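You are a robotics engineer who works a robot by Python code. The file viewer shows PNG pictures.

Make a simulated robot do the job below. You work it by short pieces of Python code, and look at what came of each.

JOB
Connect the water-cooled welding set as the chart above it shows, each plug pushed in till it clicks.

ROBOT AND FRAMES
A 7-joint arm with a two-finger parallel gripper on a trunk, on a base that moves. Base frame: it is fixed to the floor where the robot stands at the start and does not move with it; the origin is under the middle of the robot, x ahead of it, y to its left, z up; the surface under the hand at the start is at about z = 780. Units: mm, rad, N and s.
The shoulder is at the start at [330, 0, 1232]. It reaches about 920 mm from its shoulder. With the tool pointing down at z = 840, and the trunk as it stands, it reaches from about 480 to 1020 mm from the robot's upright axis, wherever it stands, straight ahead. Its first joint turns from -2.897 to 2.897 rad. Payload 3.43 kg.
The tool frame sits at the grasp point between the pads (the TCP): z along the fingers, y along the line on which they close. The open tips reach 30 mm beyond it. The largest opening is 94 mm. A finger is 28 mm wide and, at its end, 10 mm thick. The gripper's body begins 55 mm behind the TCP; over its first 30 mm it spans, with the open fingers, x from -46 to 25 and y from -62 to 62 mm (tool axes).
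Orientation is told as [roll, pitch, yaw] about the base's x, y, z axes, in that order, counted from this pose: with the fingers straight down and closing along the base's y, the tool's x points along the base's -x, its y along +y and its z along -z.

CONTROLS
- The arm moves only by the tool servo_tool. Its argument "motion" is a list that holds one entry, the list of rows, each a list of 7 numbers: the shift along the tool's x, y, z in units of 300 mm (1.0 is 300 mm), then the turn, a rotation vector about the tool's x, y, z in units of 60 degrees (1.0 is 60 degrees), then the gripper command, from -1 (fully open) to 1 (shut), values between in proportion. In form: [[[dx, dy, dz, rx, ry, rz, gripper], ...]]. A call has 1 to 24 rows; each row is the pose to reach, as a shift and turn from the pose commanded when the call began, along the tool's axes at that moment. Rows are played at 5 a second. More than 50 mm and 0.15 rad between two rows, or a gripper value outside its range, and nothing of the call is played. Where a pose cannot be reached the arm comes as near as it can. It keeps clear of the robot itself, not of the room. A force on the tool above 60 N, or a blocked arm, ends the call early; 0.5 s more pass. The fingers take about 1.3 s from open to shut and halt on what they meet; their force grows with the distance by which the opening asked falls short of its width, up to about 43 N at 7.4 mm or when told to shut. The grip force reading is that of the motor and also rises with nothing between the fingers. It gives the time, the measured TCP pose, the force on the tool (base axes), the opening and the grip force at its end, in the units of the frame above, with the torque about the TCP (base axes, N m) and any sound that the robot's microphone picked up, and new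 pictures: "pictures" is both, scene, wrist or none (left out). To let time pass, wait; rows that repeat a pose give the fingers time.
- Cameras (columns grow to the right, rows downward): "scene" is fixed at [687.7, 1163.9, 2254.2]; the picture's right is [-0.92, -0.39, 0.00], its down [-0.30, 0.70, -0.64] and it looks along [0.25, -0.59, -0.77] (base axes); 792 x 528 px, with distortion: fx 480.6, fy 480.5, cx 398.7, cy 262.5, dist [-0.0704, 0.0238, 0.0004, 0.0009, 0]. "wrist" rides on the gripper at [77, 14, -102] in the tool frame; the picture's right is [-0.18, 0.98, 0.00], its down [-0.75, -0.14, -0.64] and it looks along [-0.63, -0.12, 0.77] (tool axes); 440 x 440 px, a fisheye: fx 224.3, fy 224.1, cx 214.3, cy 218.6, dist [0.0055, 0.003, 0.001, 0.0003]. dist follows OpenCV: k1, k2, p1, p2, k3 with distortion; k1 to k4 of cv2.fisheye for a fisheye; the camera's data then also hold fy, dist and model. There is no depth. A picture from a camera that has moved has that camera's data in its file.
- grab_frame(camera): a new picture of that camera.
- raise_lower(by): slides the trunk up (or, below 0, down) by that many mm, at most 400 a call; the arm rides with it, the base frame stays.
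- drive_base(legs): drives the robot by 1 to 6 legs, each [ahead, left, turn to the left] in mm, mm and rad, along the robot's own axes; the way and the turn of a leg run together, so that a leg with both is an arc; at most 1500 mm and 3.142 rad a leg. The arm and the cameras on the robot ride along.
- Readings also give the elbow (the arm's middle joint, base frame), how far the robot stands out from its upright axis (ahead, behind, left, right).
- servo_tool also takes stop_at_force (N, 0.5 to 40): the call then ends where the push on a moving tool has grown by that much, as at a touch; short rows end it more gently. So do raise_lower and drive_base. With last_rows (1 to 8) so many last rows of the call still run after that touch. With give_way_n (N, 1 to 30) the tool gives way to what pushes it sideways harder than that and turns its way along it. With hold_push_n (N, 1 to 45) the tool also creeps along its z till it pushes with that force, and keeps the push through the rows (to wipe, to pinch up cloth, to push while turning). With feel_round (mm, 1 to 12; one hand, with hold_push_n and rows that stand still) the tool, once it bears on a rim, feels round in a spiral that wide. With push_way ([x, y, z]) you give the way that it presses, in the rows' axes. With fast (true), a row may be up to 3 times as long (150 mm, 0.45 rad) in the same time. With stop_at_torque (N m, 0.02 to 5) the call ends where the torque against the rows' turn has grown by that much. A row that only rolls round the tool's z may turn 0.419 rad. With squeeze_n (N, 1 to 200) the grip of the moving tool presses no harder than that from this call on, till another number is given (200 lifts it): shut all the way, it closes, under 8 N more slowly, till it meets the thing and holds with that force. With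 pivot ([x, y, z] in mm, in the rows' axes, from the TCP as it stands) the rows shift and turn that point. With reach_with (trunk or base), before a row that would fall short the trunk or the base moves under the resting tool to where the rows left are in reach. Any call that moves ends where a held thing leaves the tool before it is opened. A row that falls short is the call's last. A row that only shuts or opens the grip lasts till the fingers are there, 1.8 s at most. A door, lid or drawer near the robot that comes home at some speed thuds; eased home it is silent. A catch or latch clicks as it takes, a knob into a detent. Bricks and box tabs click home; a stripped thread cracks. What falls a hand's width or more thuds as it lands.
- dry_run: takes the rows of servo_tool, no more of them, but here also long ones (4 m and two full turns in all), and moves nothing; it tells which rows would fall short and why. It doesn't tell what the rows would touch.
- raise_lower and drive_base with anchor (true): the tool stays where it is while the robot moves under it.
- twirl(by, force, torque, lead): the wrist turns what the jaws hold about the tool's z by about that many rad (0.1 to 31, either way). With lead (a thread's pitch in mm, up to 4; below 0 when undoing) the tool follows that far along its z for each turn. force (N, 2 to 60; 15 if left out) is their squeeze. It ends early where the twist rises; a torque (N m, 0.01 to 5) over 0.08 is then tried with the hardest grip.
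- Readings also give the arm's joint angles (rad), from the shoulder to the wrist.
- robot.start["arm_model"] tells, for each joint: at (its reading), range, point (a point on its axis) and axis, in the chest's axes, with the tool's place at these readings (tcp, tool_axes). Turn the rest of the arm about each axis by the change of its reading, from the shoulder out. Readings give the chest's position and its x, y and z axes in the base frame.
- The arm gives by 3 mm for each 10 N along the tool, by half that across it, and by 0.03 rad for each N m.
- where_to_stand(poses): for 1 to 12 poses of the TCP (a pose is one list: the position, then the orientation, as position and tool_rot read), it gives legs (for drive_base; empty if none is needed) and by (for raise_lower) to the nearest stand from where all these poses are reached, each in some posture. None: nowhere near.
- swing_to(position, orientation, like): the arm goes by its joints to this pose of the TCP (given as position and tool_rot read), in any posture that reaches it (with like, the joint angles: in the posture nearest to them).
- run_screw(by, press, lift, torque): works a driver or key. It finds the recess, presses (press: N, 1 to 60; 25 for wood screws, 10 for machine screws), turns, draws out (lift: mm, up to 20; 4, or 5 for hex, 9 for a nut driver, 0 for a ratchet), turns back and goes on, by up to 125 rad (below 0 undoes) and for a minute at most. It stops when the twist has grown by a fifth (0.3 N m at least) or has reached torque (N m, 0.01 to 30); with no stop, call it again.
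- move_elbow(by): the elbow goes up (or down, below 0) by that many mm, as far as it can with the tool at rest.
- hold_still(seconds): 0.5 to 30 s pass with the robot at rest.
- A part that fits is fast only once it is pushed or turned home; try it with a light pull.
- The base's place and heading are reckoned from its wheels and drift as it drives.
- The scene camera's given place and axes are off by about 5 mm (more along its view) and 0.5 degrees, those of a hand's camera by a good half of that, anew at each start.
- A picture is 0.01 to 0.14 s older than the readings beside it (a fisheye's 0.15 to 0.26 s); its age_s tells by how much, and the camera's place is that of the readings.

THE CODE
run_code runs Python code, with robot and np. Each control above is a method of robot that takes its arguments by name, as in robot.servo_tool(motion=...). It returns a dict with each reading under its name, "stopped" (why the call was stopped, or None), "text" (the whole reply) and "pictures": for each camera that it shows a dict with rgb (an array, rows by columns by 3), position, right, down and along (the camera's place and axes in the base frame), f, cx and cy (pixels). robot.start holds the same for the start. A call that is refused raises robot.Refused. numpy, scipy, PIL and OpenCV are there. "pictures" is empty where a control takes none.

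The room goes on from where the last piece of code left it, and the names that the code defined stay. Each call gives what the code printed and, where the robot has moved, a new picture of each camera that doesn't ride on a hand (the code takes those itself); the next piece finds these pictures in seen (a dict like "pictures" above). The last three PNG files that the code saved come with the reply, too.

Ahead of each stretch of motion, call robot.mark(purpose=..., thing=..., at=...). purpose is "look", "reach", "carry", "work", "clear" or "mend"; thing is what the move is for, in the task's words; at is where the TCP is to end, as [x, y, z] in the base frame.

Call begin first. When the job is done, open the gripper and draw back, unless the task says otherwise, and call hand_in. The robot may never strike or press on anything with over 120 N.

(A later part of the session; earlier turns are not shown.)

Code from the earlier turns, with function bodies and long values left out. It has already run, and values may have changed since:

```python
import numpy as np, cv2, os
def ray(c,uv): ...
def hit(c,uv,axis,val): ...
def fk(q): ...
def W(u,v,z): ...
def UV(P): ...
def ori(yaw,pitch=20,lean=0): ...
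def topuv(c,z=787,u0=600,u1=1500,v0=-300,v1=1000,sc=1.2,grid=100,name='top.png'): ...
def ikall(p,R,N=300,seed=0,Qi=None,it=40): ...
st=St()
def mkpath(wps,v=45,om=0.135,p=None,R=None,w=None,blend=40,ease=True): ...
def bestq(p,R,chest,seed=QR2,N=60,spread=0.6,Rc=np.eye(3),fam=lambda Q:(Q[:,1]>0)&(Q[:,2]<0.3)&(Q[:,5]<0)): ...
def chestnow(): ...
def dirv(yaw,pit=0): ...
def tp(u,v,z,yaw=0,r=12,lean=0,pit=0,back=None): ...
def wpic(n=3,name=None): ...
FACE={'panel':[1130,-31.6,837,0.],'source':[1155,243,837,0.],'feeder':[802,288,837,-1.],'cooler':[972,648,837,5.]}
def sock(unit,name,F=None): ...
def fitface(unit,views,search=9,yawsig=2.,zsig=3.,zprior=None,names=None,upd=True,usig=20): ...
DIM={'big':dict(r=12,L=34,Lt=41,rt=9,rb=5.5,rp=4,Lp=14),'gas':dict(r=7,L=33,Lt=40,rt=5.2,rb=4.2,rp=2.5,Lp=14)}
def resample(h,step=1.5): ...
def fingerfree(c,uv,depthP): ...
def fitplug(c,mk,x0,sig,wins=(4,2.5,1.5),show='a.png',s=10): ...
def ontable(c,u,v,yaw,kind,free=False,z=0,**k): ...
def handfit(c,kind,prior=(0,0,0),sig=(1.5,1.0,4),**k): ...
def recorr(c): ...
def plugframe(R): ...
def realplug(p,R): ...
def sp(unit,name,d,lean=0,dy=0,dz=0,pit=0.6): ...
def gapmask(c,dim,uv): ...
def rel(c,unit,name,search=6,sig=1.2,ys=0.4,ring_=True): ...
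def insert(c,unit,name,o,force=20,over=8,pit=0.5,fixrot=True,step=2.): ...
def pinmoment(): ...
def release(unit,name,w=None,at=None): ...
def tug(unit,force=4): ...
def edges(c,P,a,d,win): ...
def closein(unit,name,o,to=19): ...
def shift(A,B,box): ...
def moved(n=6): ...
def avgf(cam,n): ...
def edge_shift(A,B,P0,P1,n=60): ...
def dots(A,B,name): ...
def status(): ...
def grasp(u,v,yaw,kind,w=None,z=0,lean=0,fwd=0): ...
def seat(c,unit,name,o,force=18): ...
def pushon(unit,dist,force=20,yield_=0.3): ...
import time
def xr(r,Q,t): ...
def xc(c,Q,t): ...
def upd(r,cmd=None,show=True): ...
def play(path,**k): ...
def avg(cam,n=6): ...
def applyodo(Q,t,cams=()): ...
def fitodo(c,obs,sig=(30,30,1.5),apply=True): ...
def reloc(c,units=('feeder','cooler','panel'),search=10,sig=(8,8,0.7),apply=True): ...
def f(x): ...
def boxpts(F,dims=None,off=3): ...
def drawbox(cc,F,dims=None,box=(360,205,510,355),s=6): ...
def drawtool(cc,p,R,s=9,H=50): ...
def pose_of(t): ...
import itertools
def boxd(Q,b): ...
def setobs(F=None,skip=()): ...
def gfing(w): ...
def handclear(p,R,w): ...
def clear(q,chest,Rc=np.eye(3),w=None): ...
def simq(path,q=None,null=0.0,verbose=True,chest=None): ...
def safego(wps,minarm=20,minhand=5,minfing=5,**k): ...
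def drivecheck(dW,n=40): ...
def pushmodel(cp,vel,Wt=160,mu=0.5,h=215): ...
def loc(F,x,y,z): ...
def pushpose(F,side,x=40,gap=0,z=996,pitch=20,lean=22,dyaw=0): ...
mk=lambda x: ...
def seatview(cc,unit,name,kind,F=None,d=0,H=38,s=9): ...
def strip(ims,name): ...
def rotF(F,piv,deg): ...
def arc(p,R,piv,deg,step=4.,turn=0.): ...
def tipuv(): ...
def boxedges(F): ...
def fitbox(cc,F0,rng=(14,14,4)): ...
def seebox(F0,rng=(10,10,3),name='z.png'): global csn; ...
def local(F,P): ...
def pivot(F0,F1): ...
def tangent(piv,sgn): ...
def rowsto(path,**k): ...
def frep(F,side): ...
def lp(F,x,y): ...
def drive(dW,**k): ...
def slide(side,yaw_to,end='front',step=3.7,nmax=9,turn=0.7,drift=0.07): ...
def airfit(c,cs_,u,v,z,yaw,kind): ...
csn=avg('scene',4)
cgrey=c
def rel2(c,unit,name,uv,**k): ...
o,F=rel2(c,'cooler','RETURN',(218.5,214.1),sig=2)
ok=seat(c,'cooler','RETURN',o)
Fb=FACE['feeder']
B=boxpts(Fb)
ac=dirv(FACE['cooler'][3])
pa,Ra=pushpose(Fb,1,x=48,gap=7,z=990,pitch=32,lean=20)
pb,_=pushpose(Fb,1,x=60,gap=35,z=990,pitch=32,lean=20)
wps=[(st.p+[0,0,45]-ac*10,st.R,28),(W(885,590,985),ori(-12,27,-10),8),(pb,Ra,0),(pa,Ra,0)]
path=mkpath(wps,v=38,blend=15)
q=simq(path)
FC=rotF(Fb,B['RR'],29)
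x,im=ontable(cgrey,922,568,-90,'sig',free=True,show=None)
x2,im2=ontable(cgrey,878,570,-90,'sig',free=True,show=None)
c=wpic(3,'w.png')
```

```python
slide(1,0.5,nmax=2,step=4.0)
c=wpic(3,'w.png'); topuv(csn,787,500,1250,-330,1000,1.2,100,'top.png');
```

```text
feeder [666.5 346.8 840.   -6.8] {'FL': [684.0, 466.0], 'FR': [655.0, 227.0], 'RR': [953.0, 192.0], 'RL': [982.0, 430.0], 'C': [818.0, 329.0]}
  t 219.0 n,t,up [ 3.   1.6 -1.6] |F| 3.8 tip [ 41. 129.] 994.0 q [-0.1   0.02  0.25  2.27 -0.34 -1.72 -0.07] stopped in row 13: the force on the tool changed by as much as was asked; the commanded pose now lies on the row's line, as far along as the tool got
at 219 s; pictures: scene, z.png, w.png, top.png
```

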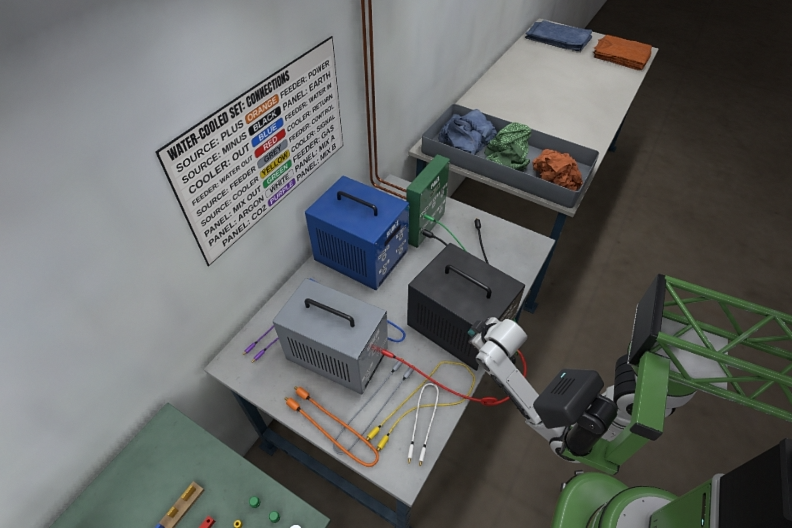

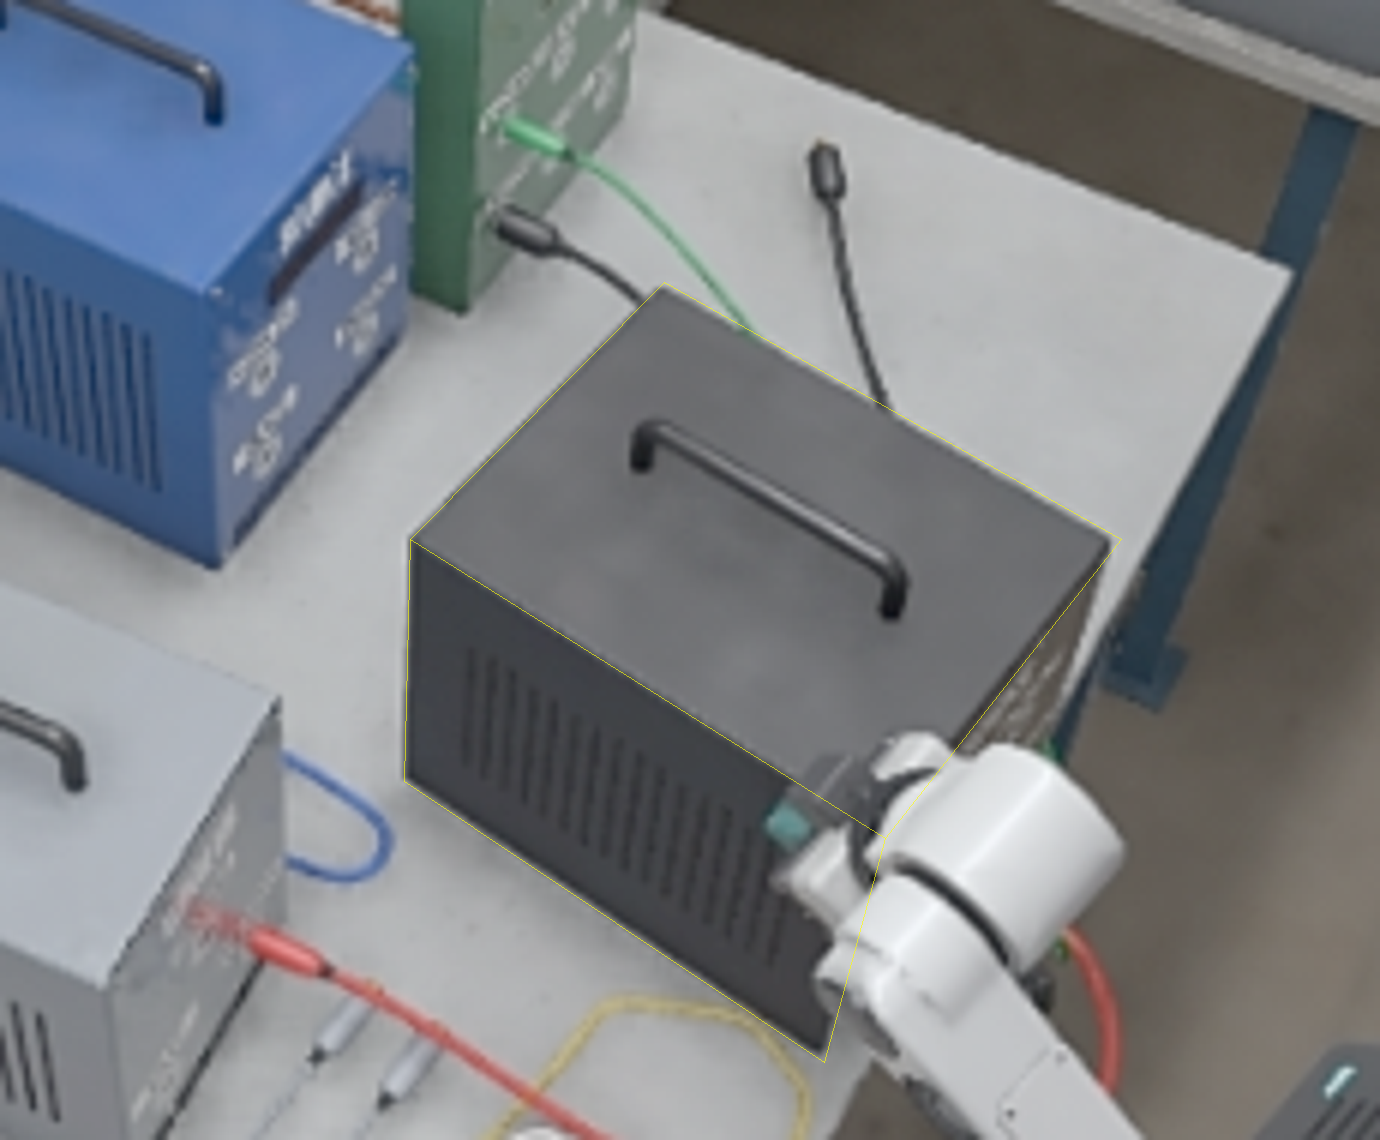

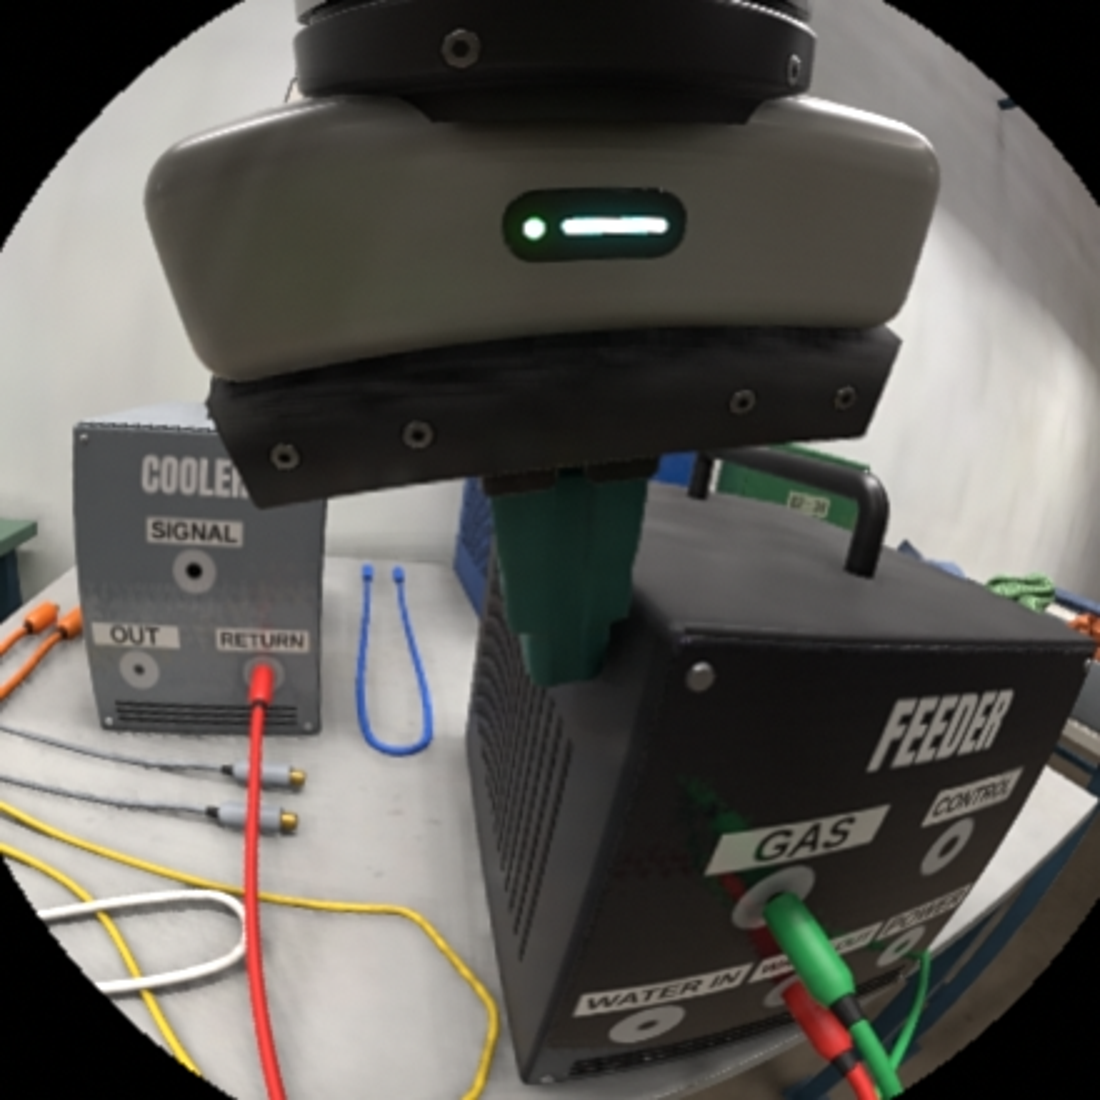

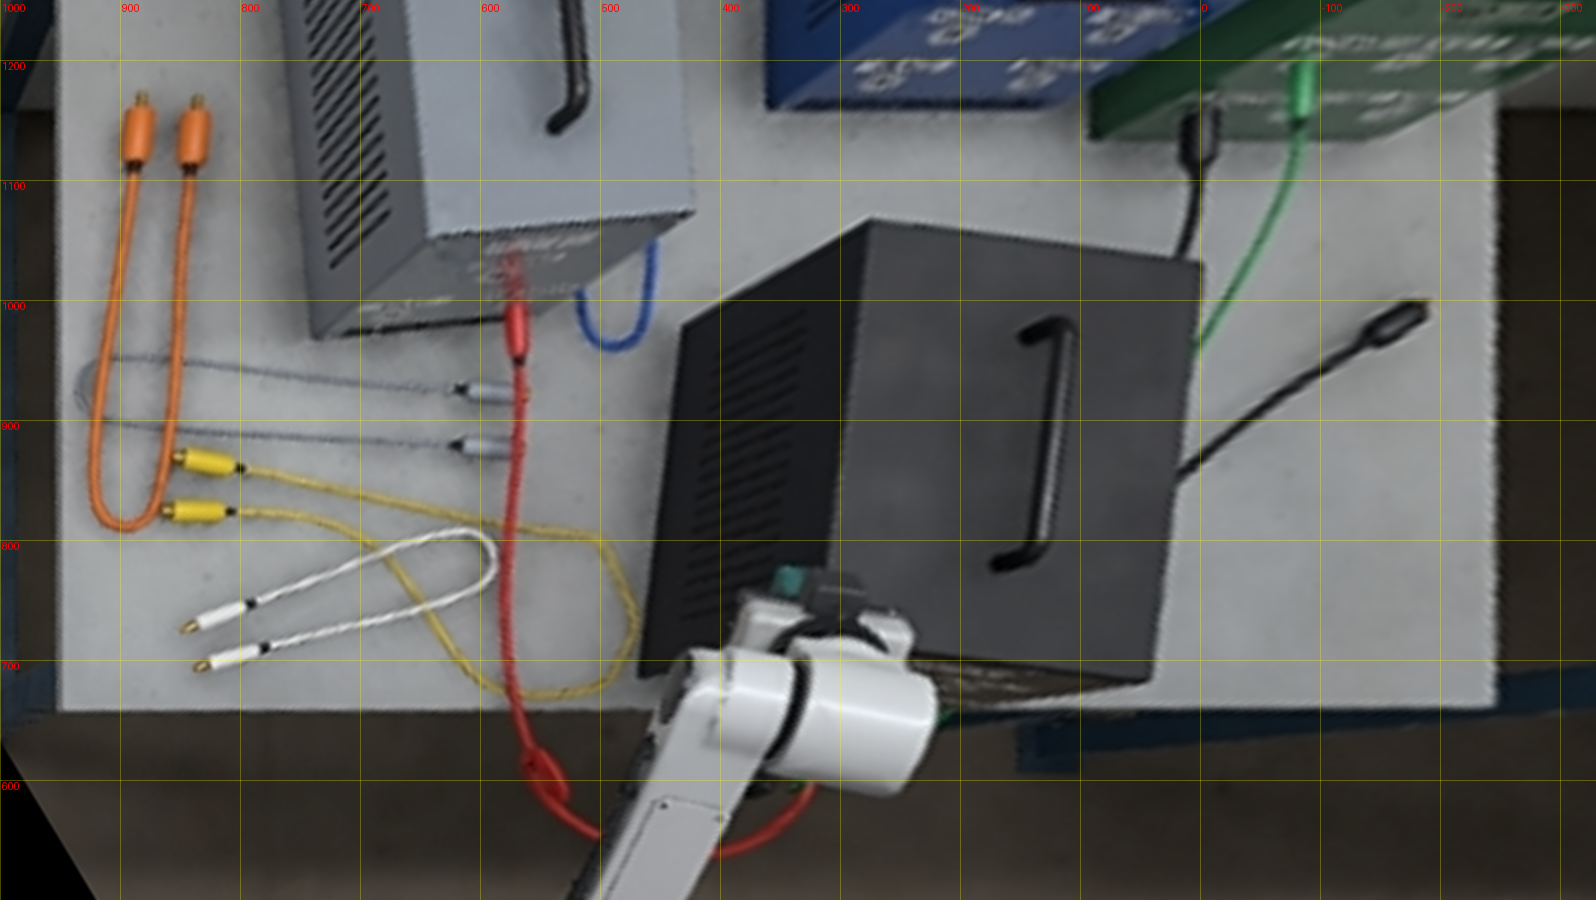

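```python
slide(1,1.0,nmax=1,step=3.0)
c=wpic(3,'w.png'); fitface('feeder',[c],search=8,zprior=840,zsig=0.5,names=['WATER IN','POWER','CONTROL'],upd=False); fitface('cooler',[c],search=8,zprior=840,zsig=0.5,names=['OUT','SIGNAL'],upd=False); status()
```

```text
preload [17.3  3.   2. ] None
feeder [647.6 304.8 840.    2. ] {'FL': [647.0, 425.0], 'FR': [655.0, 185.0], 'RR': [955.0, 195.0], 'RL': [946.0, 435.0], 'C': [801.0, 310.0]}
  t 224.5 n,t,up [37.5 13.   2.5] |F| 39.7 tip [ 41. 129.] 997.0 q [ 0.02 -0.06  0.36  2.41 -0.06 -1.74 -0.31] None
feeder [651.8 303.6 840.    2.1] sd [0.9 0.9 0.4 0.2] chi 0.1 [(0, 'WATER IN'), (0, 'POWER'), (0, 'CONTROL')]
cooler [970.6 642.  840.    5.6] sd [3.5 1.8 0.5 1.5] chi 0.0 [(0, 'OUT'), (0, 'SIGNAL')]
t224.5 S [ 705.   436.2 1001.7] F [11.7 37.9 -2.5] M [ 1.   -0.52  0.49] w 0.2 30.2 q [ 0.02 -0.06  0.36  2.41 -0.06 -1.74 -0.31] elb [324. 605. 977.] sh [ 310.  619. 1348.] clr (152, 'wristax', 'feeder') |  ['stops so far: 2, the hardest at 68 N']
at 225 s; pictures: scene, z.png, w.png
```

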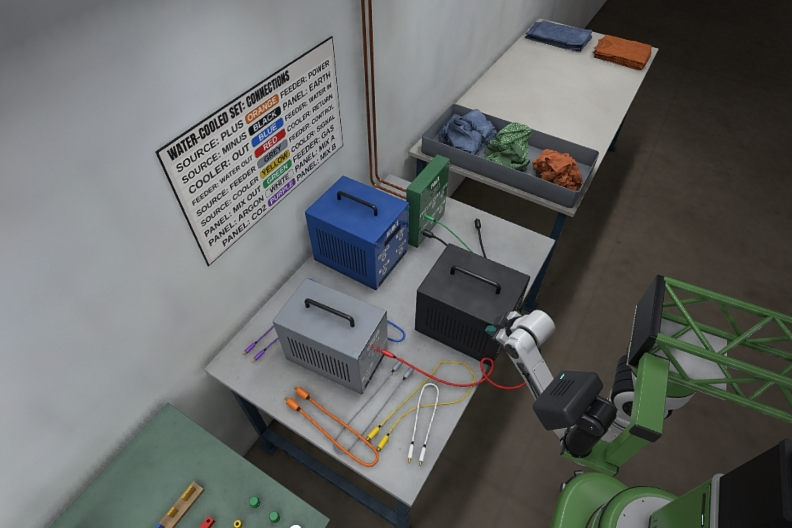

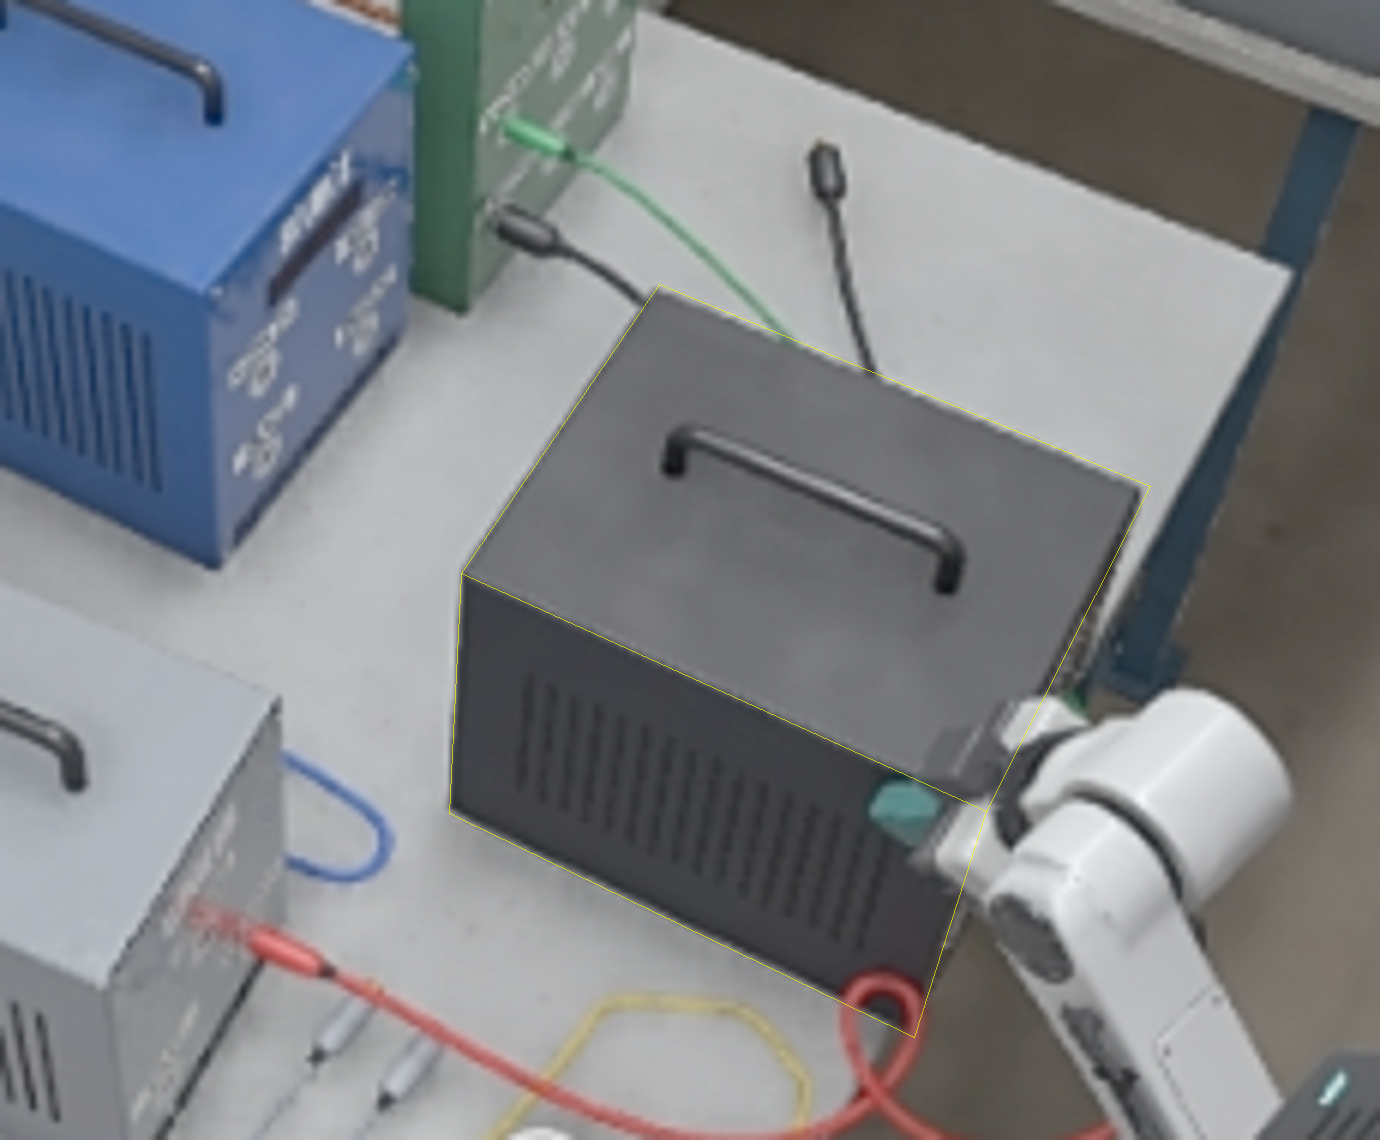

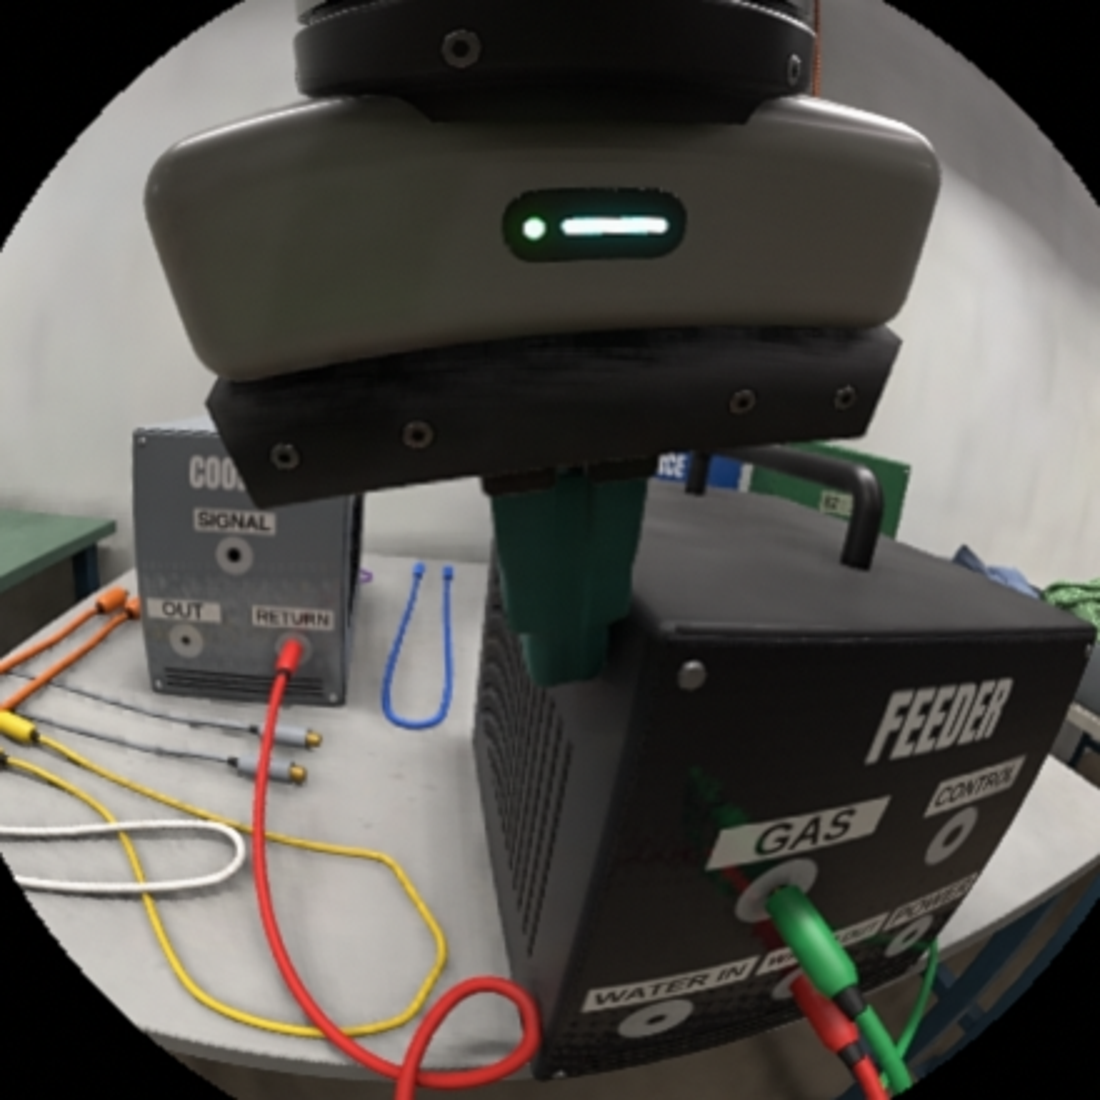

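```python
FACE['feeder']=[650.5,304,840,2.1]; setobs()
QL=np.array([-1.1,1.2,1.9,1.7,-0.7,-1.1,-0.8]); QR=np.array([1.1,1.2,-1.9,1.7,0.7,-1.1,0.8])
fL=lambda Q:(Q[:,1]>0)&(Q[:,2]>-0.3)&(Q[:,5]<0); fR=lambda Q:(Q[:,1]>0)&(Q[:,2]<0.3)&(Q[:,5]<0)
def spk(unit,name,d,r,**k):
    keep=st.rad,st.hx; st.rad=r; st.hx=np.zeros(5); o=sp(unit,name,d,**k); st.rad,st.hx=keep; return o
PO=dict(oA=tp(1162,839,792,0,12,-8),oB=tp(1162,884,792,0,12),PLUS=spk('source','PLUS',20,12),MINUS=spk('source','MINUS',20,12),FEEDER=spk('source','FEEDER',18,9),COOLER=spk('source','COOLER',18,9),
  black=tp(992,-185,792,-60,12),lay=tp(730,-80,792,205,12),gA=tp(876,572,789,-90,9),gB=tp(922,570,789,-90,9,15),yA=tp(871,846,789,80,9))
for k,(p,R) in PO.items(): print(k,handclear(p,R,30))
t=time.time(); res=[]
for u,v,z in itertools.product((600,720,840),(200,380,560),(1260,1380)):
    for nm,seed,fam in(('L',QL,fL),('R',QR,fR)):
        s=[max(-1,bestq(p,R,W(u,v,z),seed=seed,fam=fam,N=40)[1]) for p,R in PO.values()]; res.append((u,v,z,nm,s))
print(list(PO),time.time()-t)
for u,v,z,nm,s in res: print(u,v,z,nm,' '.join('%4.1f'%x if x>-1 else '  - ' for x in s))
```

```text
oA {'body': (24, 'cooler'), 'cam': (100, 'cooler'), 'fing': (48, 'cooler')}
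oB {'body': (56, 'cooler'), 'cam': (131, 'cooler'), 'fing': (86, 'cooler')}
PLUS {'body': (28, 'source'), 'cam': (8, 'feeder'), 'fing': (25, 'source')}
MINUS {'body': (27, 'panel'), 'cam': (7, 'feeder'), 'fing': (25, 'source')}
FEEDER {'body': (26, 'source'), 'cam': (9, 'feeder'), 'fing': (23, 'source')}
COOLER {'body': (26, 'source'), 'cam': (10, 'feeder'), 'fing': (23, 'source')}
black {'body': (86, 'panel'), 'cam': (154, 'pEARTH'), 'fing': (118, 'panel')}
lay {'body': (176, 'feeder'), 'cam': (197, 'pEARTH'), 'fing': (215, 'feeder')}
gA {'body': (4, 'pRETURN'), 'cam': (52, 'cooler'), 'fing': (11, 'pRETURN')}
gB {'body': (5, 'cooler'), 'cam': (32, 'cooler'), 'fing': (-5, 'pRETURN')}
yA {'body': (43, 'cooler'), 'cam': (116, 'cooler'), 'fing': (77, 'cooler')}
['oA', 'oB', 'PLUS', 'MINUS', 'FEEDER', 'COOLER', 'black', 'lay', 'gA', 'gB', 'yA'] 20.956565856933594
600 200 1260 L   -    -   0.5  0.4  1.3  1.3  1.0  0.7  0.7  0.8  0.9
600 200 1260 R   -    -  -0.4 -0.1  0.7  0.6  1.6  0.4  0.7  0.6  0.9
600 200 1380 L   -    -   0.5  0.4  1.3  1.3  1.2  0.4  0.7  0.8  0.4
600 200 1380 R   -    -  -0.4 -0.1  0.7  0.6  1.7  0.4  0.3  0.8  0.9
600 380 1260 L   -    -   0.5  0.4  1.3  1.3  1.1  0.7  0.7  0.8  0.9
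600 380 1260 R  0.1   -  -0.4 -0.3  0.8  0.6  1.4  0.7  0.7  0.7  0.7
600 380 1380 L   -    -   0.5  0.4  1.3  1.3  0.9  0.2  0.7  0.8  0.9
600 380 1380 R   -    -  -0.3 -0.3  0.8  0.6  1.6  1.1  0.4  0.2  0.8
600 560 1260 L  1.0  1.2  0.5  0.4  1.3  1.3   -   0.1  0.4  0.8  0.8
600 560 1260 R  0.1  0.2 -0.3  0.1  1.1  0.7   -   0.9  0.3  0.1  0.4
600 560 1380 L  1.0  1.2  0.5  0.4  1.3  1.3   -    -   0.7  0.8  0.9
600 560 1380 R  0.2  0.3 -0.2  0.2  1.1  0.7   -    -   0.1  0.1  0.4
720 200 1260 L   -    -   0.5  0.4  0.9  1.0  0.7  0.5  0.7  0.8  0.9
720 200 1260 R   -    -  -0.3 -0.1  0.2  0.3  1.2  0.3  0.6  0.8  0.8
720 200 1380 L   -    -   0.5  0.4  1.3  1.3  0.7  0.5  0.7  0.8  0.9
720 200 1380 R   -    -  -0.3 -0.2  0.7  0.6  1.2  0.1  0.7  0.8  0.9
720 380 1260 L  1.0  1.2  0.5  0.4  1.2  0.9  0.8  1.0  0.7  0.8  0.9
720 380 1260 R  0.1  0.2 -0.4 -0.3  0.5  0.3  1.3  0.9  0.4  0.2  0.2
720 380 1380 L  0.3   -   0.5  0.4  1.2  1.3  1.2  0.4  0.7  0.8  0.9
720 380 1380 R  0.1  0.3 -0.4 -0.3  0.8  0.5  1.5  1.0  0.4  0.3  0.4
720 560 1260 L  1.0  1.2  0.5  0.4  1.2  1.3   -   0.1  0.6  0.6  0.7
720 560 1260 R -0.0  0.1 -0.3 -0.1  1.0  0.6   -   0.8   -    -  -0.4
720 560 1380 L  1.0  1.2  0.5  0.4  1.3  1.3   -    -   0.4  0.3  0.7
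720 560 1380 R  0.0  0.1 -0.3  0.1  1.1  0.6   -   0.9   -    -    - 
840 200 1260 L   -    -   0.5  0.3   -   0.1  0.1  0.5  0.7  0.8  0.9
840 200 1260 R   -    -  -0.3   -    -    -   0.7   -   0.7  0.6  0.3
840 200 1380 L   -    -   0.5  0.4  0.5  0.7  0.5  0.5  0.7  0.6  0.9
840 200 1380 R   -    -    -    -    -   0.1  0.4   -   0.7  0.8  0.7
840 380 1260 L  1.0  1.2  0.4  0.4  0.6  0.1  0.7  0.4  0.7  0.8  0.9
840 380 1260 R -0.0  0.1   -  -0.3  0.0   -   1.2  0.6  0.1  0.2 -0.0
840 380 1380 L  0.9  1.0  0.5  0.4  1.0  0.6  0.9  0.7  0.7  0.8  0.9
840 380 1380 R  0.1  0.1   -  -0.2  0.5   -   1.1  0.7  0.2  0.2 -0.2
840 560 1260 L  1.0  1.2  0.5  0.4  1.0  1.0  0.2  0.2  0.2  0.1  0.5
840 560 1260 R -0.0  0.0 -0.3 -0.0  0.9  0.2  0.9  0.8   -    -    - 
840 560 1380 L  1.0  1.2  0.5  0.4  1.1  1.3   -   0.2   -    -   0.4
840 560 1380 R -0.0  0.1 -0.3  0.1  1.0  0.6   -   0.9   -    -    -
at 225 s; pictures: none, as the robot has not moved
```

```python
def family(p,R,chest,fam=fL,seed=QL,N=150,Rc=None):
    Rc=chestnow()[1] if Rc is None else Rc; rg=np.random.default_rng(1); Qi=seed+rg.normal(0,0.7,(N,7)); Qi[:,6]=rg.uniform(-3,3,N)
    Q=ikall(Rc.T@(p-chest),Rc.T@R,Qi=Qi,it=25); Q=Q[fam(Q)]; Q=Q[np.argsort(np.abs(Q[:,2]))]; out=[]
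    for q in Q:
        if not out or abs(q[2]-out[-1][2])>0.12: out.append(q)
    return out
CH=W(715,400,1290); Rc=chestnow()[1]
for k in ('PLUS','MINUS'):
    print(k)
    for q in family(*PO[k],CH): print('  ',q.round(2),UV(Rc@fk(q)[2][3]+CH).round(),min((v,kk) for kk,v in clear(q,CH,Rc).items()))
st.rad=12; st.held=24
hovA=tp(1162,839,855,0,12,-8)
wA=[(*tp(1110,845,850,0,12,-8),0),(*tp(915,810,930,-15,12),0),(*tp(890,640,985,-35,12),0),(*tp(985,482,990,-40,12),0),(*tp(1090,385,990,-20,12,pit=-8),0),(*tp(1120,303,975,0,12,pit=-10),0),(*tp(1122,302,870,0,12,pit=-10),0),(*PO['PLUS'],0)]
for q in family(*hovA,CH):
    print(q.round(2),UV(Rc@fk(q)[2][3]+CH).round())
    simq(mkpath([(*PO['oA'],36)],p=hovA[0],R=hovA[1],w=36)+mkpath(wA,p=PO['oA'][0],R=PO['oA'][1],w=0,blend=25),q,chest=CH)
st.held=0
print([UV(hit(csn,np.array(x),2,z)).round() for x in((168,404),(330,520),(50,525)) for z in(780,900)])
```

```text
PLUS
   [-1.13  0.39  1.66  2.12 -0.21 -1.71 -0.54] [792. 520. 946.] ((-43, 'feeder'), 'fore')
   [-0.85  0.87  1.79  2.06 -0.51 -1.54 -1.07] [ 900.  612. 1046.] ((-27, 'cooler'), 'elb')
   [-0.7   1.14  1.91  2.03 -0.64 -1.39 -1.35] [ 963.  621. 1122.] ((26, 'cooler'), 'elb')
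   [-0.57  1.33  2.03  2.02 -0.72 -1.25 -1.56] [1008.  605. 1186.] ((30, 'source'), 'fore')
   [-1.9   0.08  2.18  2.16 -0.   -1.72 -0.17] [738. 422. 919.] ((-85, 'feeder'), 'elb')
   [-0.27  1.66  2.33  2.01 -0.81 -0.96 -1.98] [1068.  519. 1299.] ((31, 'feeder'), 'wristax')
   [-2.19  0.07  2.46  2.16  0.01 -1.72 -0.14] [734. 413. 918.] ((-92, 'feeder'), 'elb')
MINUS
   [ 0.41  0.08  0.18  2.03  0.16 -1.75 -0.4 ] [777. 375. 923.] ((-140, 'feeder'), 'elb')
   [ 0.23  0.09  0.37  2.03  0.15 -1.76 -0.42] [781. 380. 924.] ((-140, 'feeder'), 'elb')
   [-0.03  0.11  0.65  2.03  0.12 -1.76 -0.45] [788. 388. 925.] ((-137, 'feeder'), 'elb')
   [-0.15  0.13  0.79  2.02  0.1  -1.77 -0.48] [793. 395. 926.] ((-134, 'feeder'), 'elb')
   [-0.33  0.19  1.02  2.01  0.05 -1.77 -0.55] [808. 411. 929.] ((-126, 'feeder'), 'elb')
   [-0.43  0.26  1.17  2.   -0.01 -1.78 -0.64] [826. 429. 936.] ((-110, 'feeder'), 'elb')
   [-0.48  0.39  1.32  1.98 -0.11 -1.77 -0.78] [857. 456. 950.] ((-90, 'feeder'), 'elb')
   [-0.47  0.61  1.48  1.94 -0.29 -1.73 -1.02] [912. 491. 987.] ((-51, 'feeder'), 'elb')
   [-0.43  0.79  1.6   1.91 -0.44 -1.66 -1.22] [ 958.  509. 1029.] ((-16, 'cooler'), 'upper')
   [-0.36  0.99  1.73  1.88 -0.58 -1.56 -1.41] [1002.  513. 1082.] ((16, 'cooler'), 'upper')
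   [-0.28  1.17  1.85  1.86 -0.7  -1.44 -1.59] [1038.  503. 1135.] ((29, 'feeder'), 'wristax')
   [-0.18  1.36  1.99  1.84 -0.82 -1.29 -1.76] [1067.  478. 1196.] ((29, 'feeder'), 'wristax')
   [-0.05  1.53  2.16  1.83 -0.92 -1.12 -1.94] [1084.  436. 1255.] ((29, 'feeder'), 'wristax')
   [ 0.06  1.64  2.29  1.82 -0.98 -0.99 -2.05] [1088.  400. 1292.] ((29, 'feeder'), 'wristax')
   [ 0.19  1.75  2.45  1.82 -1.03 -0.85 -2.18] [1083.  355. 1327.] ((29, 'feeder'), 'wristax')
[-0.88  0.64 -0.05  1.13 -0.37 -1.68  0.98] [ 845.  614. 1014.]
27 rows; end q [-0.83  0.91  1.8   2.05 -0.53 -1.52 -1.11] elb [ 909.  615. 1056.] arm (-21, 'cooler', 'elb', 26) hand (8, 'feeder', 'cam', 26) fing (8, 'cooler', 15) margin (0.0, 'j6', 6) err 25.1
[-1.01  0.66  0.19  1.1  -0.51 -1.63  0.9 ] [ 827.  630. 1019.]
27 rows; end q [-0.83  0.92  1.8   2.05 -0.53 -1.52 -1.12] elb [ 910.  615. 1057.] arm (-21, 'cooler', 'elb', 26) hand (8, 'feeder', 'cam', 26) fing (8, 'cooler', 15) margin (0.0, 'j6', 7) err 2.1
[-0.8   0.63 -0.21  1.15 -0.28 -1.71  1.03] [ 857.  603. 1012.]
27 rows; end q [-0.83  0.91  1.8   2.05 -0.53 -1.52 -1.11] elb [ 909.  615. 1056.] arm (-22, 'cooler', 'elb', 26) hand (8, 'feeder', 'cam', 26) fing (8, 'cooler', 15) margin (0.0, 'j6', 6) err 32.0
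[-1.05  0.67  0.25  1.1  -0.55 -1.62  0.88] [ 822.  634. 1021.]
27 rows; end q [-0.83  0.9   1.8   2.06 -0.53 -1.53 -1.1 ] elb [ 907.  614. 1053.] arm (-23, 'cooler', 'elb', 26) hand (8, 'feeder', 'cam', 26) fing (8, 'cooler', 15) margin (0.03, 'j6', 7) err 0.0
[-1.15  0.7   0.46  1.07 -0.67 -1.57  0.82] [ 807.  650. 1029.]
27 rows; end q [-0.83  0.91  1.8   2.05 -0.53 -1.52 -1.11] elb [ 909.  615. 1056.] arm (-21, 'cooler', 'elb', 26) hand (8, 'feeder', 'cam', 26) fing (8, 'cooler', 15) margin (0.07, 'j6', 7) err 0.0
[-1.22  0.75  0.63  1.06 -0.78 -1.51  0.77] [ 796.  662. 1038.]
27 rows; end q [-0.83  0.91  1.8   2.05 -0.53 -1.52 -1.11] elb [ 909.  615. 1056.] arm (-21, 'cooler', 'elb', 26) hand (8, 'feeder', 'cam', 26) fing (8, 'cooler', 15) margin (0.08, 'j6', 7) err 0.0
[-1.28  0.8   0.79  1.04 -0.9  -1.46  0.73] [ 786.  676. 1049.]
27 rows; end q [-0.83  0.91  1.8   2.05 -0.53 -1.52 -1.11] elb [ 909.  615. 1056.] arm (-21, 'cooler', 'elb', 26) hand (8, 'feeder', 'cam', 26) fing (8, 'cooler', 15) margin (0.09, 'j6', 8) err 0.0
[-1.32  0.85  0.94  1.03 -1.   -1.4   0.69] [ 778.  687. 1061.]
27 rows; end q [-0.83  0.91  1.8   2.05 -0.53 -1.53 -1.11] elb [ 908.  615. 1055.] arm (-22, 'cooler', 'elb', 26) hand (8, 'feeder', 'cam', 26) fing (8, 'cooler', 15) margin (0.12, 'j6', 9) err 0.0
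[-1.37  0.92  1.11  1.01 -1.14 -1.32  0.65] [ 770.  701. 1078.]
27 rows; end q [-0.84  0.9   1.8   2.06 -0.53 -1.53 -1.1 ] elb [ 907.  614. 1053.] arm (-23, 'cooler', 'elb', 26) hand (8, 'feeder', 'cam', 26) fing (8, 'cooler', 15) margin (0.13, 'j4', 16) err 0.0
[-1.39  0.98  1.25  1.   -1.25 -1.25  0.63] [ 765.  712. 1093.]
27 rows; end q [-0.83  0.91  1.8   2.05 -0.53 -1.52 -1.11] elb [ 910.  615. 1057.] arm (-21, 'cooler', 'elb', 26) hand (8, 'feeder', 'cam', 26) fing (8, 'cooler', 15) margin (0.13, 'j4', 16) err 0.0
[-1.4   1.04  1.38  1.   -1.37 -1.19  0.61] [ 762.  722. 1109.]
27 rows; end q [-0.83  0.91  1.8   2.05 -0.53 -1.52 -1.11] elb [ 910.  615. 1056.] arm (-21, 'cooler', 'elb', 26) hand (8, 'feeder', 'cam', 26) fing (8, 'cooler', 15) margin (0.13, 'j4', 16) err 0.0
[-1.41  1.1   1.5   0.99 -1.48 -1.12  0.6 ] [ 761.  731. 1125.]
27 rows; end q [-0.82  0.93  1.81  2.05 -0.54 -1.51 -1.13] elb [ 914.  617. 1062.] arm (-18, 'cooler', 'elb', 26) hand (8, 'feeder', 'cam', 26) fing (8, 'cooler', 15) margin (0.13, 'j4', 16) err 0.0
[-1.41  1.16  1.63  0.99 -1.59 -1.05  0.6 ] [ 761.  738. 1141.]
27 rows; end q [-0.79  0.98  1.83  2.05 -0.57 -1.49 -1.18] elb [ 925.  619. 1074.] arm (-8, 'cooler', 'elb', 26) hand (8, 'feeder', 'cam', 26) fing (8, 'cooler', 15) margin (0.14, 'j4', 16) err 0.0
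[-1.4   1.23  1.76  1.   -1.73 -0.97  0.61] [ 764.  746. 1160.]
27 rows; end q [-0.73  1.09  1.89  2.04 -0.62 -1.42 -1.3 ] elb [ 952.  622. 1107.] arm (15, 'cooler', 'elb', 26) hand (8, 'feeder', 'cam', 26) fing (8, 'cooler', 15) margin (0.14, 'j4', 16) err 0.0
[-1.39  1.31  1.92  1.   -1.9  -0.88  0.63] [ 769.  753. 1182.]
27 rows; end q [-0.65  1.21  1.96  2.03 -0.68 -1.34 -1.43] elb [ 982.  618. 1147.] arm (28, 'source', 'fore', 25) hand (8, 'feeder', 'cam', 26) fing (8, 'cooler', 15) margin (0.14, 'j4', 16) err 0.0
[-1.37  1.37  2.04  1.02 -2.04 -0.81  0.66] [ 774.  757. 1200.]
27 rows; end q [-0.59  1.31  2.02  2.02 -0.72 -1.27 -1.54] elb [1003.  608. 1178.] arm (28, 'source', 'fore', 25) hand (8, 'feeder', 'cam', 26) fing (8, 'cooler', 15) margin (0.14, 'j4', 16) err 0.0
[-1.34  1.43  2.17  1.03 -2.2  -0.74  0.71] [ 782.  760. 1218.]
27 rows; end q [-0.55  1.36  2.06  2.02 -0.74 -1.23 -1.6 ] elb [1015.  601. 1197.] arm (27, 'source', 'fore', 25) hand (8, 'feeder', 'cam', 26) fing (8, 'cooler', 15) margin (0.14, 'j4', 16) err 0.0
[-1.26  1.56  2.44  1.1  -2.6  -0.59  0.88] [ 803.  760. 1256.]
27 rows; end q [-0.56  1.35  2.05  2.02 -0.73 -1.23 -1.59] elb [1013.  602. 1193.] arm (27, 'source', 'fore', 25) hand (8, 'feeder', 'cam', 26) fing (8, 'cooler', 15) margin (0.14, 'j4', 16) err 0.0
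[array([1487., 1102.,  780.]), array([1408., 1115.,  900.]), array([ 832., 1099.,  780.]), array([ 806., 1111.,  900.]), array([1497., 1538.,  780.]), array([1417., 1515.,  900.])]
at 225 s; pictures: none, as the robot has not moved
```

```python
def chain(q,CH,legs,p,R):
    for nm,wps,held in legs:
        st.held=held; print('%-10s'%nm,end=' '); path=mkpath(wps,p=p,R=R,w=wps[0][2],blend=25); q=simq(path,q,chest=CH); p,R=path[-1][:2]
    st.held=0; return q
def gapin(v,z,r,w=0): return [(*tp(1120,v,985,0,r,pit=-10),w),(*tp(1122,v,z+30,0,r,pit=-10),w),(*tp(1132,v,z,0,r),w),(*tp(1151,v,z,0,r),w)]
def gapout(v,z,r,w): return [(*tp(1138,v,z+45,0,r),w),(*tp(1132,v,990,0,r,pit=-4),w)]
LEGS=[('oA',[(*PO['oA'],36)],0),('PLUS',wA[:5]+gapin(301.6,840,12),24),
 ('black',gapout(301.6,840,12,36)+[(*tp(1075,130,1010,-15,12),36),(*tp(1000,-120,930,-50,12),36),(*PO['black'],36)],0),
 ('MINUS',[(*tp(985,-160,880,-55,12),0),(*tp(1030,20,1000,-15,12),0)]+gapin(181.6,840,12),24),
 ('oB',gapout(181.6,840,12,36)+[(*tp(1090,400,1040,0,12),36),(*tp(1080,640,1110,0,12),36),(*tp(1140,850,1020,0,12),36),(*PO['oB'],36)],0),
 ('lay',[(*tp(1110,870,850,0,12),0),(*tp(915,810,930,15,12),0),(*tp(890,640,990,45,12),0),(*tp(990,480,1030,80,12),0),(*tp(1040,300,1060,110,12),0),(*tp(980,60,1030,160,12),0),(*tp(780,-50,900,200,12),0),(*PO['lay'],0)],24),
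 ('gA',[(*tp(740,-70,900,190,12),30),(*tp(850,80,1120,100,12),30),(*tp(900,400,1130,0,9),30),(*tp(870,600,950,-75,9),30),(*PO['gA'],30)],0),
 ('FEEDER',[(*tp(870,620,800,-90,9),0),(*tp(880,610,985,-60,9),0),(*tp(985,482,995,-40,9),0),(*tp(1090,385,995,-20,9,pit=-8),0)]+gapin(181.6,920,9),18),
 ('yA',gapout(181.6,920,9,30)+[(*tp(1070,420,1040,0,9),30),(*tp(900,640,1040,40,9),30),(*tp(871,846,860,80,9),30),(*PO['yA'],30)],0),
 ('COOLER',[(*tp(870,820,900,60,9),0),(*tp(890,640,995,-10,9),0),(*tp(985,482,995,-30,9),0),(*tp(1090,385,995,-20,9,pit=-8),0)]+gapin(301.6,920,9),18)]
for CH in (W(740,420,1348),W(690,420,1348)):
    fam=family(*hovA,CH); q=min(fam,key=lambda q:abs(q[2]-2.0)); print(UV(CH),q.round(2),UV(Rc@fk(q)[2][3]+CH).round())
    chain(q,CH,LEGS,*hovA)
```

```text
[ 740.  420. 1348.] [-1.42  1.25  2.02  1.03 -1.9  -0.77  0.66] [ 779.  766. 1215.]
oA         2 rows; end q [-1.36  1.11  1.99  0.83 -1.94 -0.74  0.81] elb [ 800.  742. 1170.] arm (67, 'cooler', 'wristax', 1) hand (24, 'cooler', 'body', 0) fing (45, 'cooler', 0) margin (0.56, 'j3', 0) err 0.0
PLUS       26 rows; end q [-0.79  0.84  1.88  1.93 -0.44 -1.43 -1.14] elb [ 931.  613. 1093.] arm (1, 'cooler', 'elb', 24) hand (8, 'source', 'body', 25) fing (6, 'source', 25) margin (0.11, 'j4', 15) err 0.0
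black      18 rows; end q [ 0.76  0.95  1.47  0.88 -0.79 -0.94 -0.62] elb [ 965.  211. 1137.] arm (12, 'cooler', 'elb', 0) hand (15, 'feeder', 'cam', 1) fing (13, 'source', 0) margin (0.14, 'j6', 5) err 0.0
MINUS      17 rows; end q [-0.31  0.91  1.76  1.75 -0.5  -1.47 -1.42] elb [1015.  509. 1113.] arm (13, 'source', 'fore', 16) hand (8, 'source', 'body', 16) fing (6, 'source', 16) margin (0.19, 'j6', 8) err 0.0
oB         26 rows; end q [-1.36  1.01  1.69  0.74 -1.56 -0.81  0.82] elb [ 802.  728. 1148.] arm (33, 'source', 'fore', 0) hand (12, 'feeder', 'cam', 1) fing (13, 'source', 0) margin (0.1, 'j4', 9) err 0.0
lay        36 rows; end q [ 0.84  1.37  2.49  1.89 -2.86  0.57 -3.  ] elb [ 998.  171. 1246.] arm (43, 'feeder', 'fore', 35) hand (12, 'cooler', 'body', 6) fing (15, 'cooler', 14) margin (0.0, 'j2', 25) err 328.2
gA         42 rows; end q [-1.88  1.23  2.39  1.77 -1.43 -0.92  1.74] elb [ 616.  739. 1199.] arm (45, 'cooler', 'wristax', 41) hand (4, 'pRETURN', 'body', 41) fing (11, 'pRETURN', 41) margin (0.0, 'j2', 8) err 324.7
FEEDER     21 rows; end q [-0.28  1.04  1.69  1.89 -0.65 -1.6  -1.47] elb [1046.  514. 1157.] arm (38, 'ch', 'upper', 15) hand (8, 'source', 'body', 20) fing (6, 'source', 20) margin (0.1, 'j4', 9) err 0.0
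yA         22 rows; end q [-2.08  1.13  2.11  1.74 -0.6  -1.05 -1.34] elb [ 568.  701. 1173.] arm (62, 'cooler', 'wristax', 21) hand (15, 'source', 'body', 0) fing (13, 'source', 0) margin (0.0, 'j4', 8) err 71.0
COOLER     25 rows; end q [-0.72  0.99  1.77  2.09 -0.61 -1.57 -1.23] elb [ 968.  626. 1138.] arm (40, 'ch', 'elb', 23) hand (8, 'source', 'body', 24) fing (6, 'source', 24) margin (0.04, 'j4', 15) err 0.0
[ 690.  420. 1348.] [-1.26  1.26  2.07  0.87 -2.07 -0.75  0.72] [ 784.  757. 1219.]
oA         2 rows; end q [-1.17  1.11  2.02  0.63 -2.13 -0.75  0.89] elb [ 808.  725. 1170.] arm (67, 'cooler', 'wristax', 1) hand (24, 'cooler', 'body', 0) fing (45, 'cooler', 0) margin (0.51, 'j3', 0) err 0.0
PLUS       26 rows; end q [-0.58  1.08  1.92  1.76 -0.63 -1.24 -1.3 ] elb [ 956.  603. 1163.] arm (14, 'source', 'fore', 25) hand (8, 'source', 'body', 25) fing (6, 'source', 25) margin (0.23, 'j4', 14) err 0.0
black      18 rows; end q [ 0.76  1.01  1.52  0.72 -0.96 -0.84 -0.47] elb [ 922.  204. 1152.] arm (33, 'source', 'fore', 0) hand (15, 'feeder', 'cam', 1) fing (13, 'source', 0) margin (0.41, 'j6', 7) err 0.0
MINUS      17 rows; end q [-0.22  1.04  1.79  1.59 -0.64 -1.32 -1.42] elb [ 998.  496. 1153.] arm (13, 'source', 'fore', 16) hand (8, 'source', 'body', 16) fing (6, 'source', 16) margin (0.37, 'j6', 7) err 0.0
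oB         26 rows; end q [-1.15  1.01  1.58  0.49 -1.64 -0.81  0.92] elb [ 816.  710. 1150.] arm (33, 'source', 'fore', 0) hand (12, 'feeder', 'cam', 1) fing (13, 'source', 0) margin (0.26, 'j4', 9) err 0.0
lay        36 rows; end q [ 0.86  1.48  2.57  1.81 -2.86  0.39 -3.  ] elb [ 951.  162. 1283.] arm (68, 'feeder', 'fore', 35) hand (12, 'cooler', 'body', 6) fing (15, 'cooler', 14) margin (0.0, 'j3', 23) err 339.1
gA         42 rows; end q [-1.66  1.28  2.41  1.7  -1.56 -0.81  1.68] elb [ 637.  764. 1216.] arm (45, 'cooler', 'wristax', 41) hand (4, 'pRETURN', 'body', 41) fing (11, 'pRETURN', 41) margin (0.0, 'j2', 8) err 333.6
FEEDER     21 rows; end q [-0.23  1.17  1.72  1.74 -0.77 -1.45 -1.46] elb [1020.  507. 1199.] arm (46, 'cooler', 'wristax', 0) hand (8, 'source', 'body', 20) fing (6, 'source', 20) margin (0.17, 'j3', 0) err 0.0
yA         22 rows; end q [-1.9   1.15  2.09  1.68 -0.63 -1.07 -1.46] elb [ 570.  730. 1180.] arm (62, 'cooler', 'wristax', 21) hand (15, 'source', 'body', 0) fing (13, 'source', 0) margin (0.0, 'j4', 11) err 13.8
COOLER     25 rows; end q [-0.58  1.22  1.83  1.91 -0.78 -1.36 -1.34] elb [ 975.  618. 1212.] arm (71, 'cooler', 'wristax', 0) hand (8, 'source', 'body', 24) fing (6, 'source', 24) margin (0.14, 'j4', 14) err 0.0
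at 225 s; pictures: none, as the robot has not moved
```

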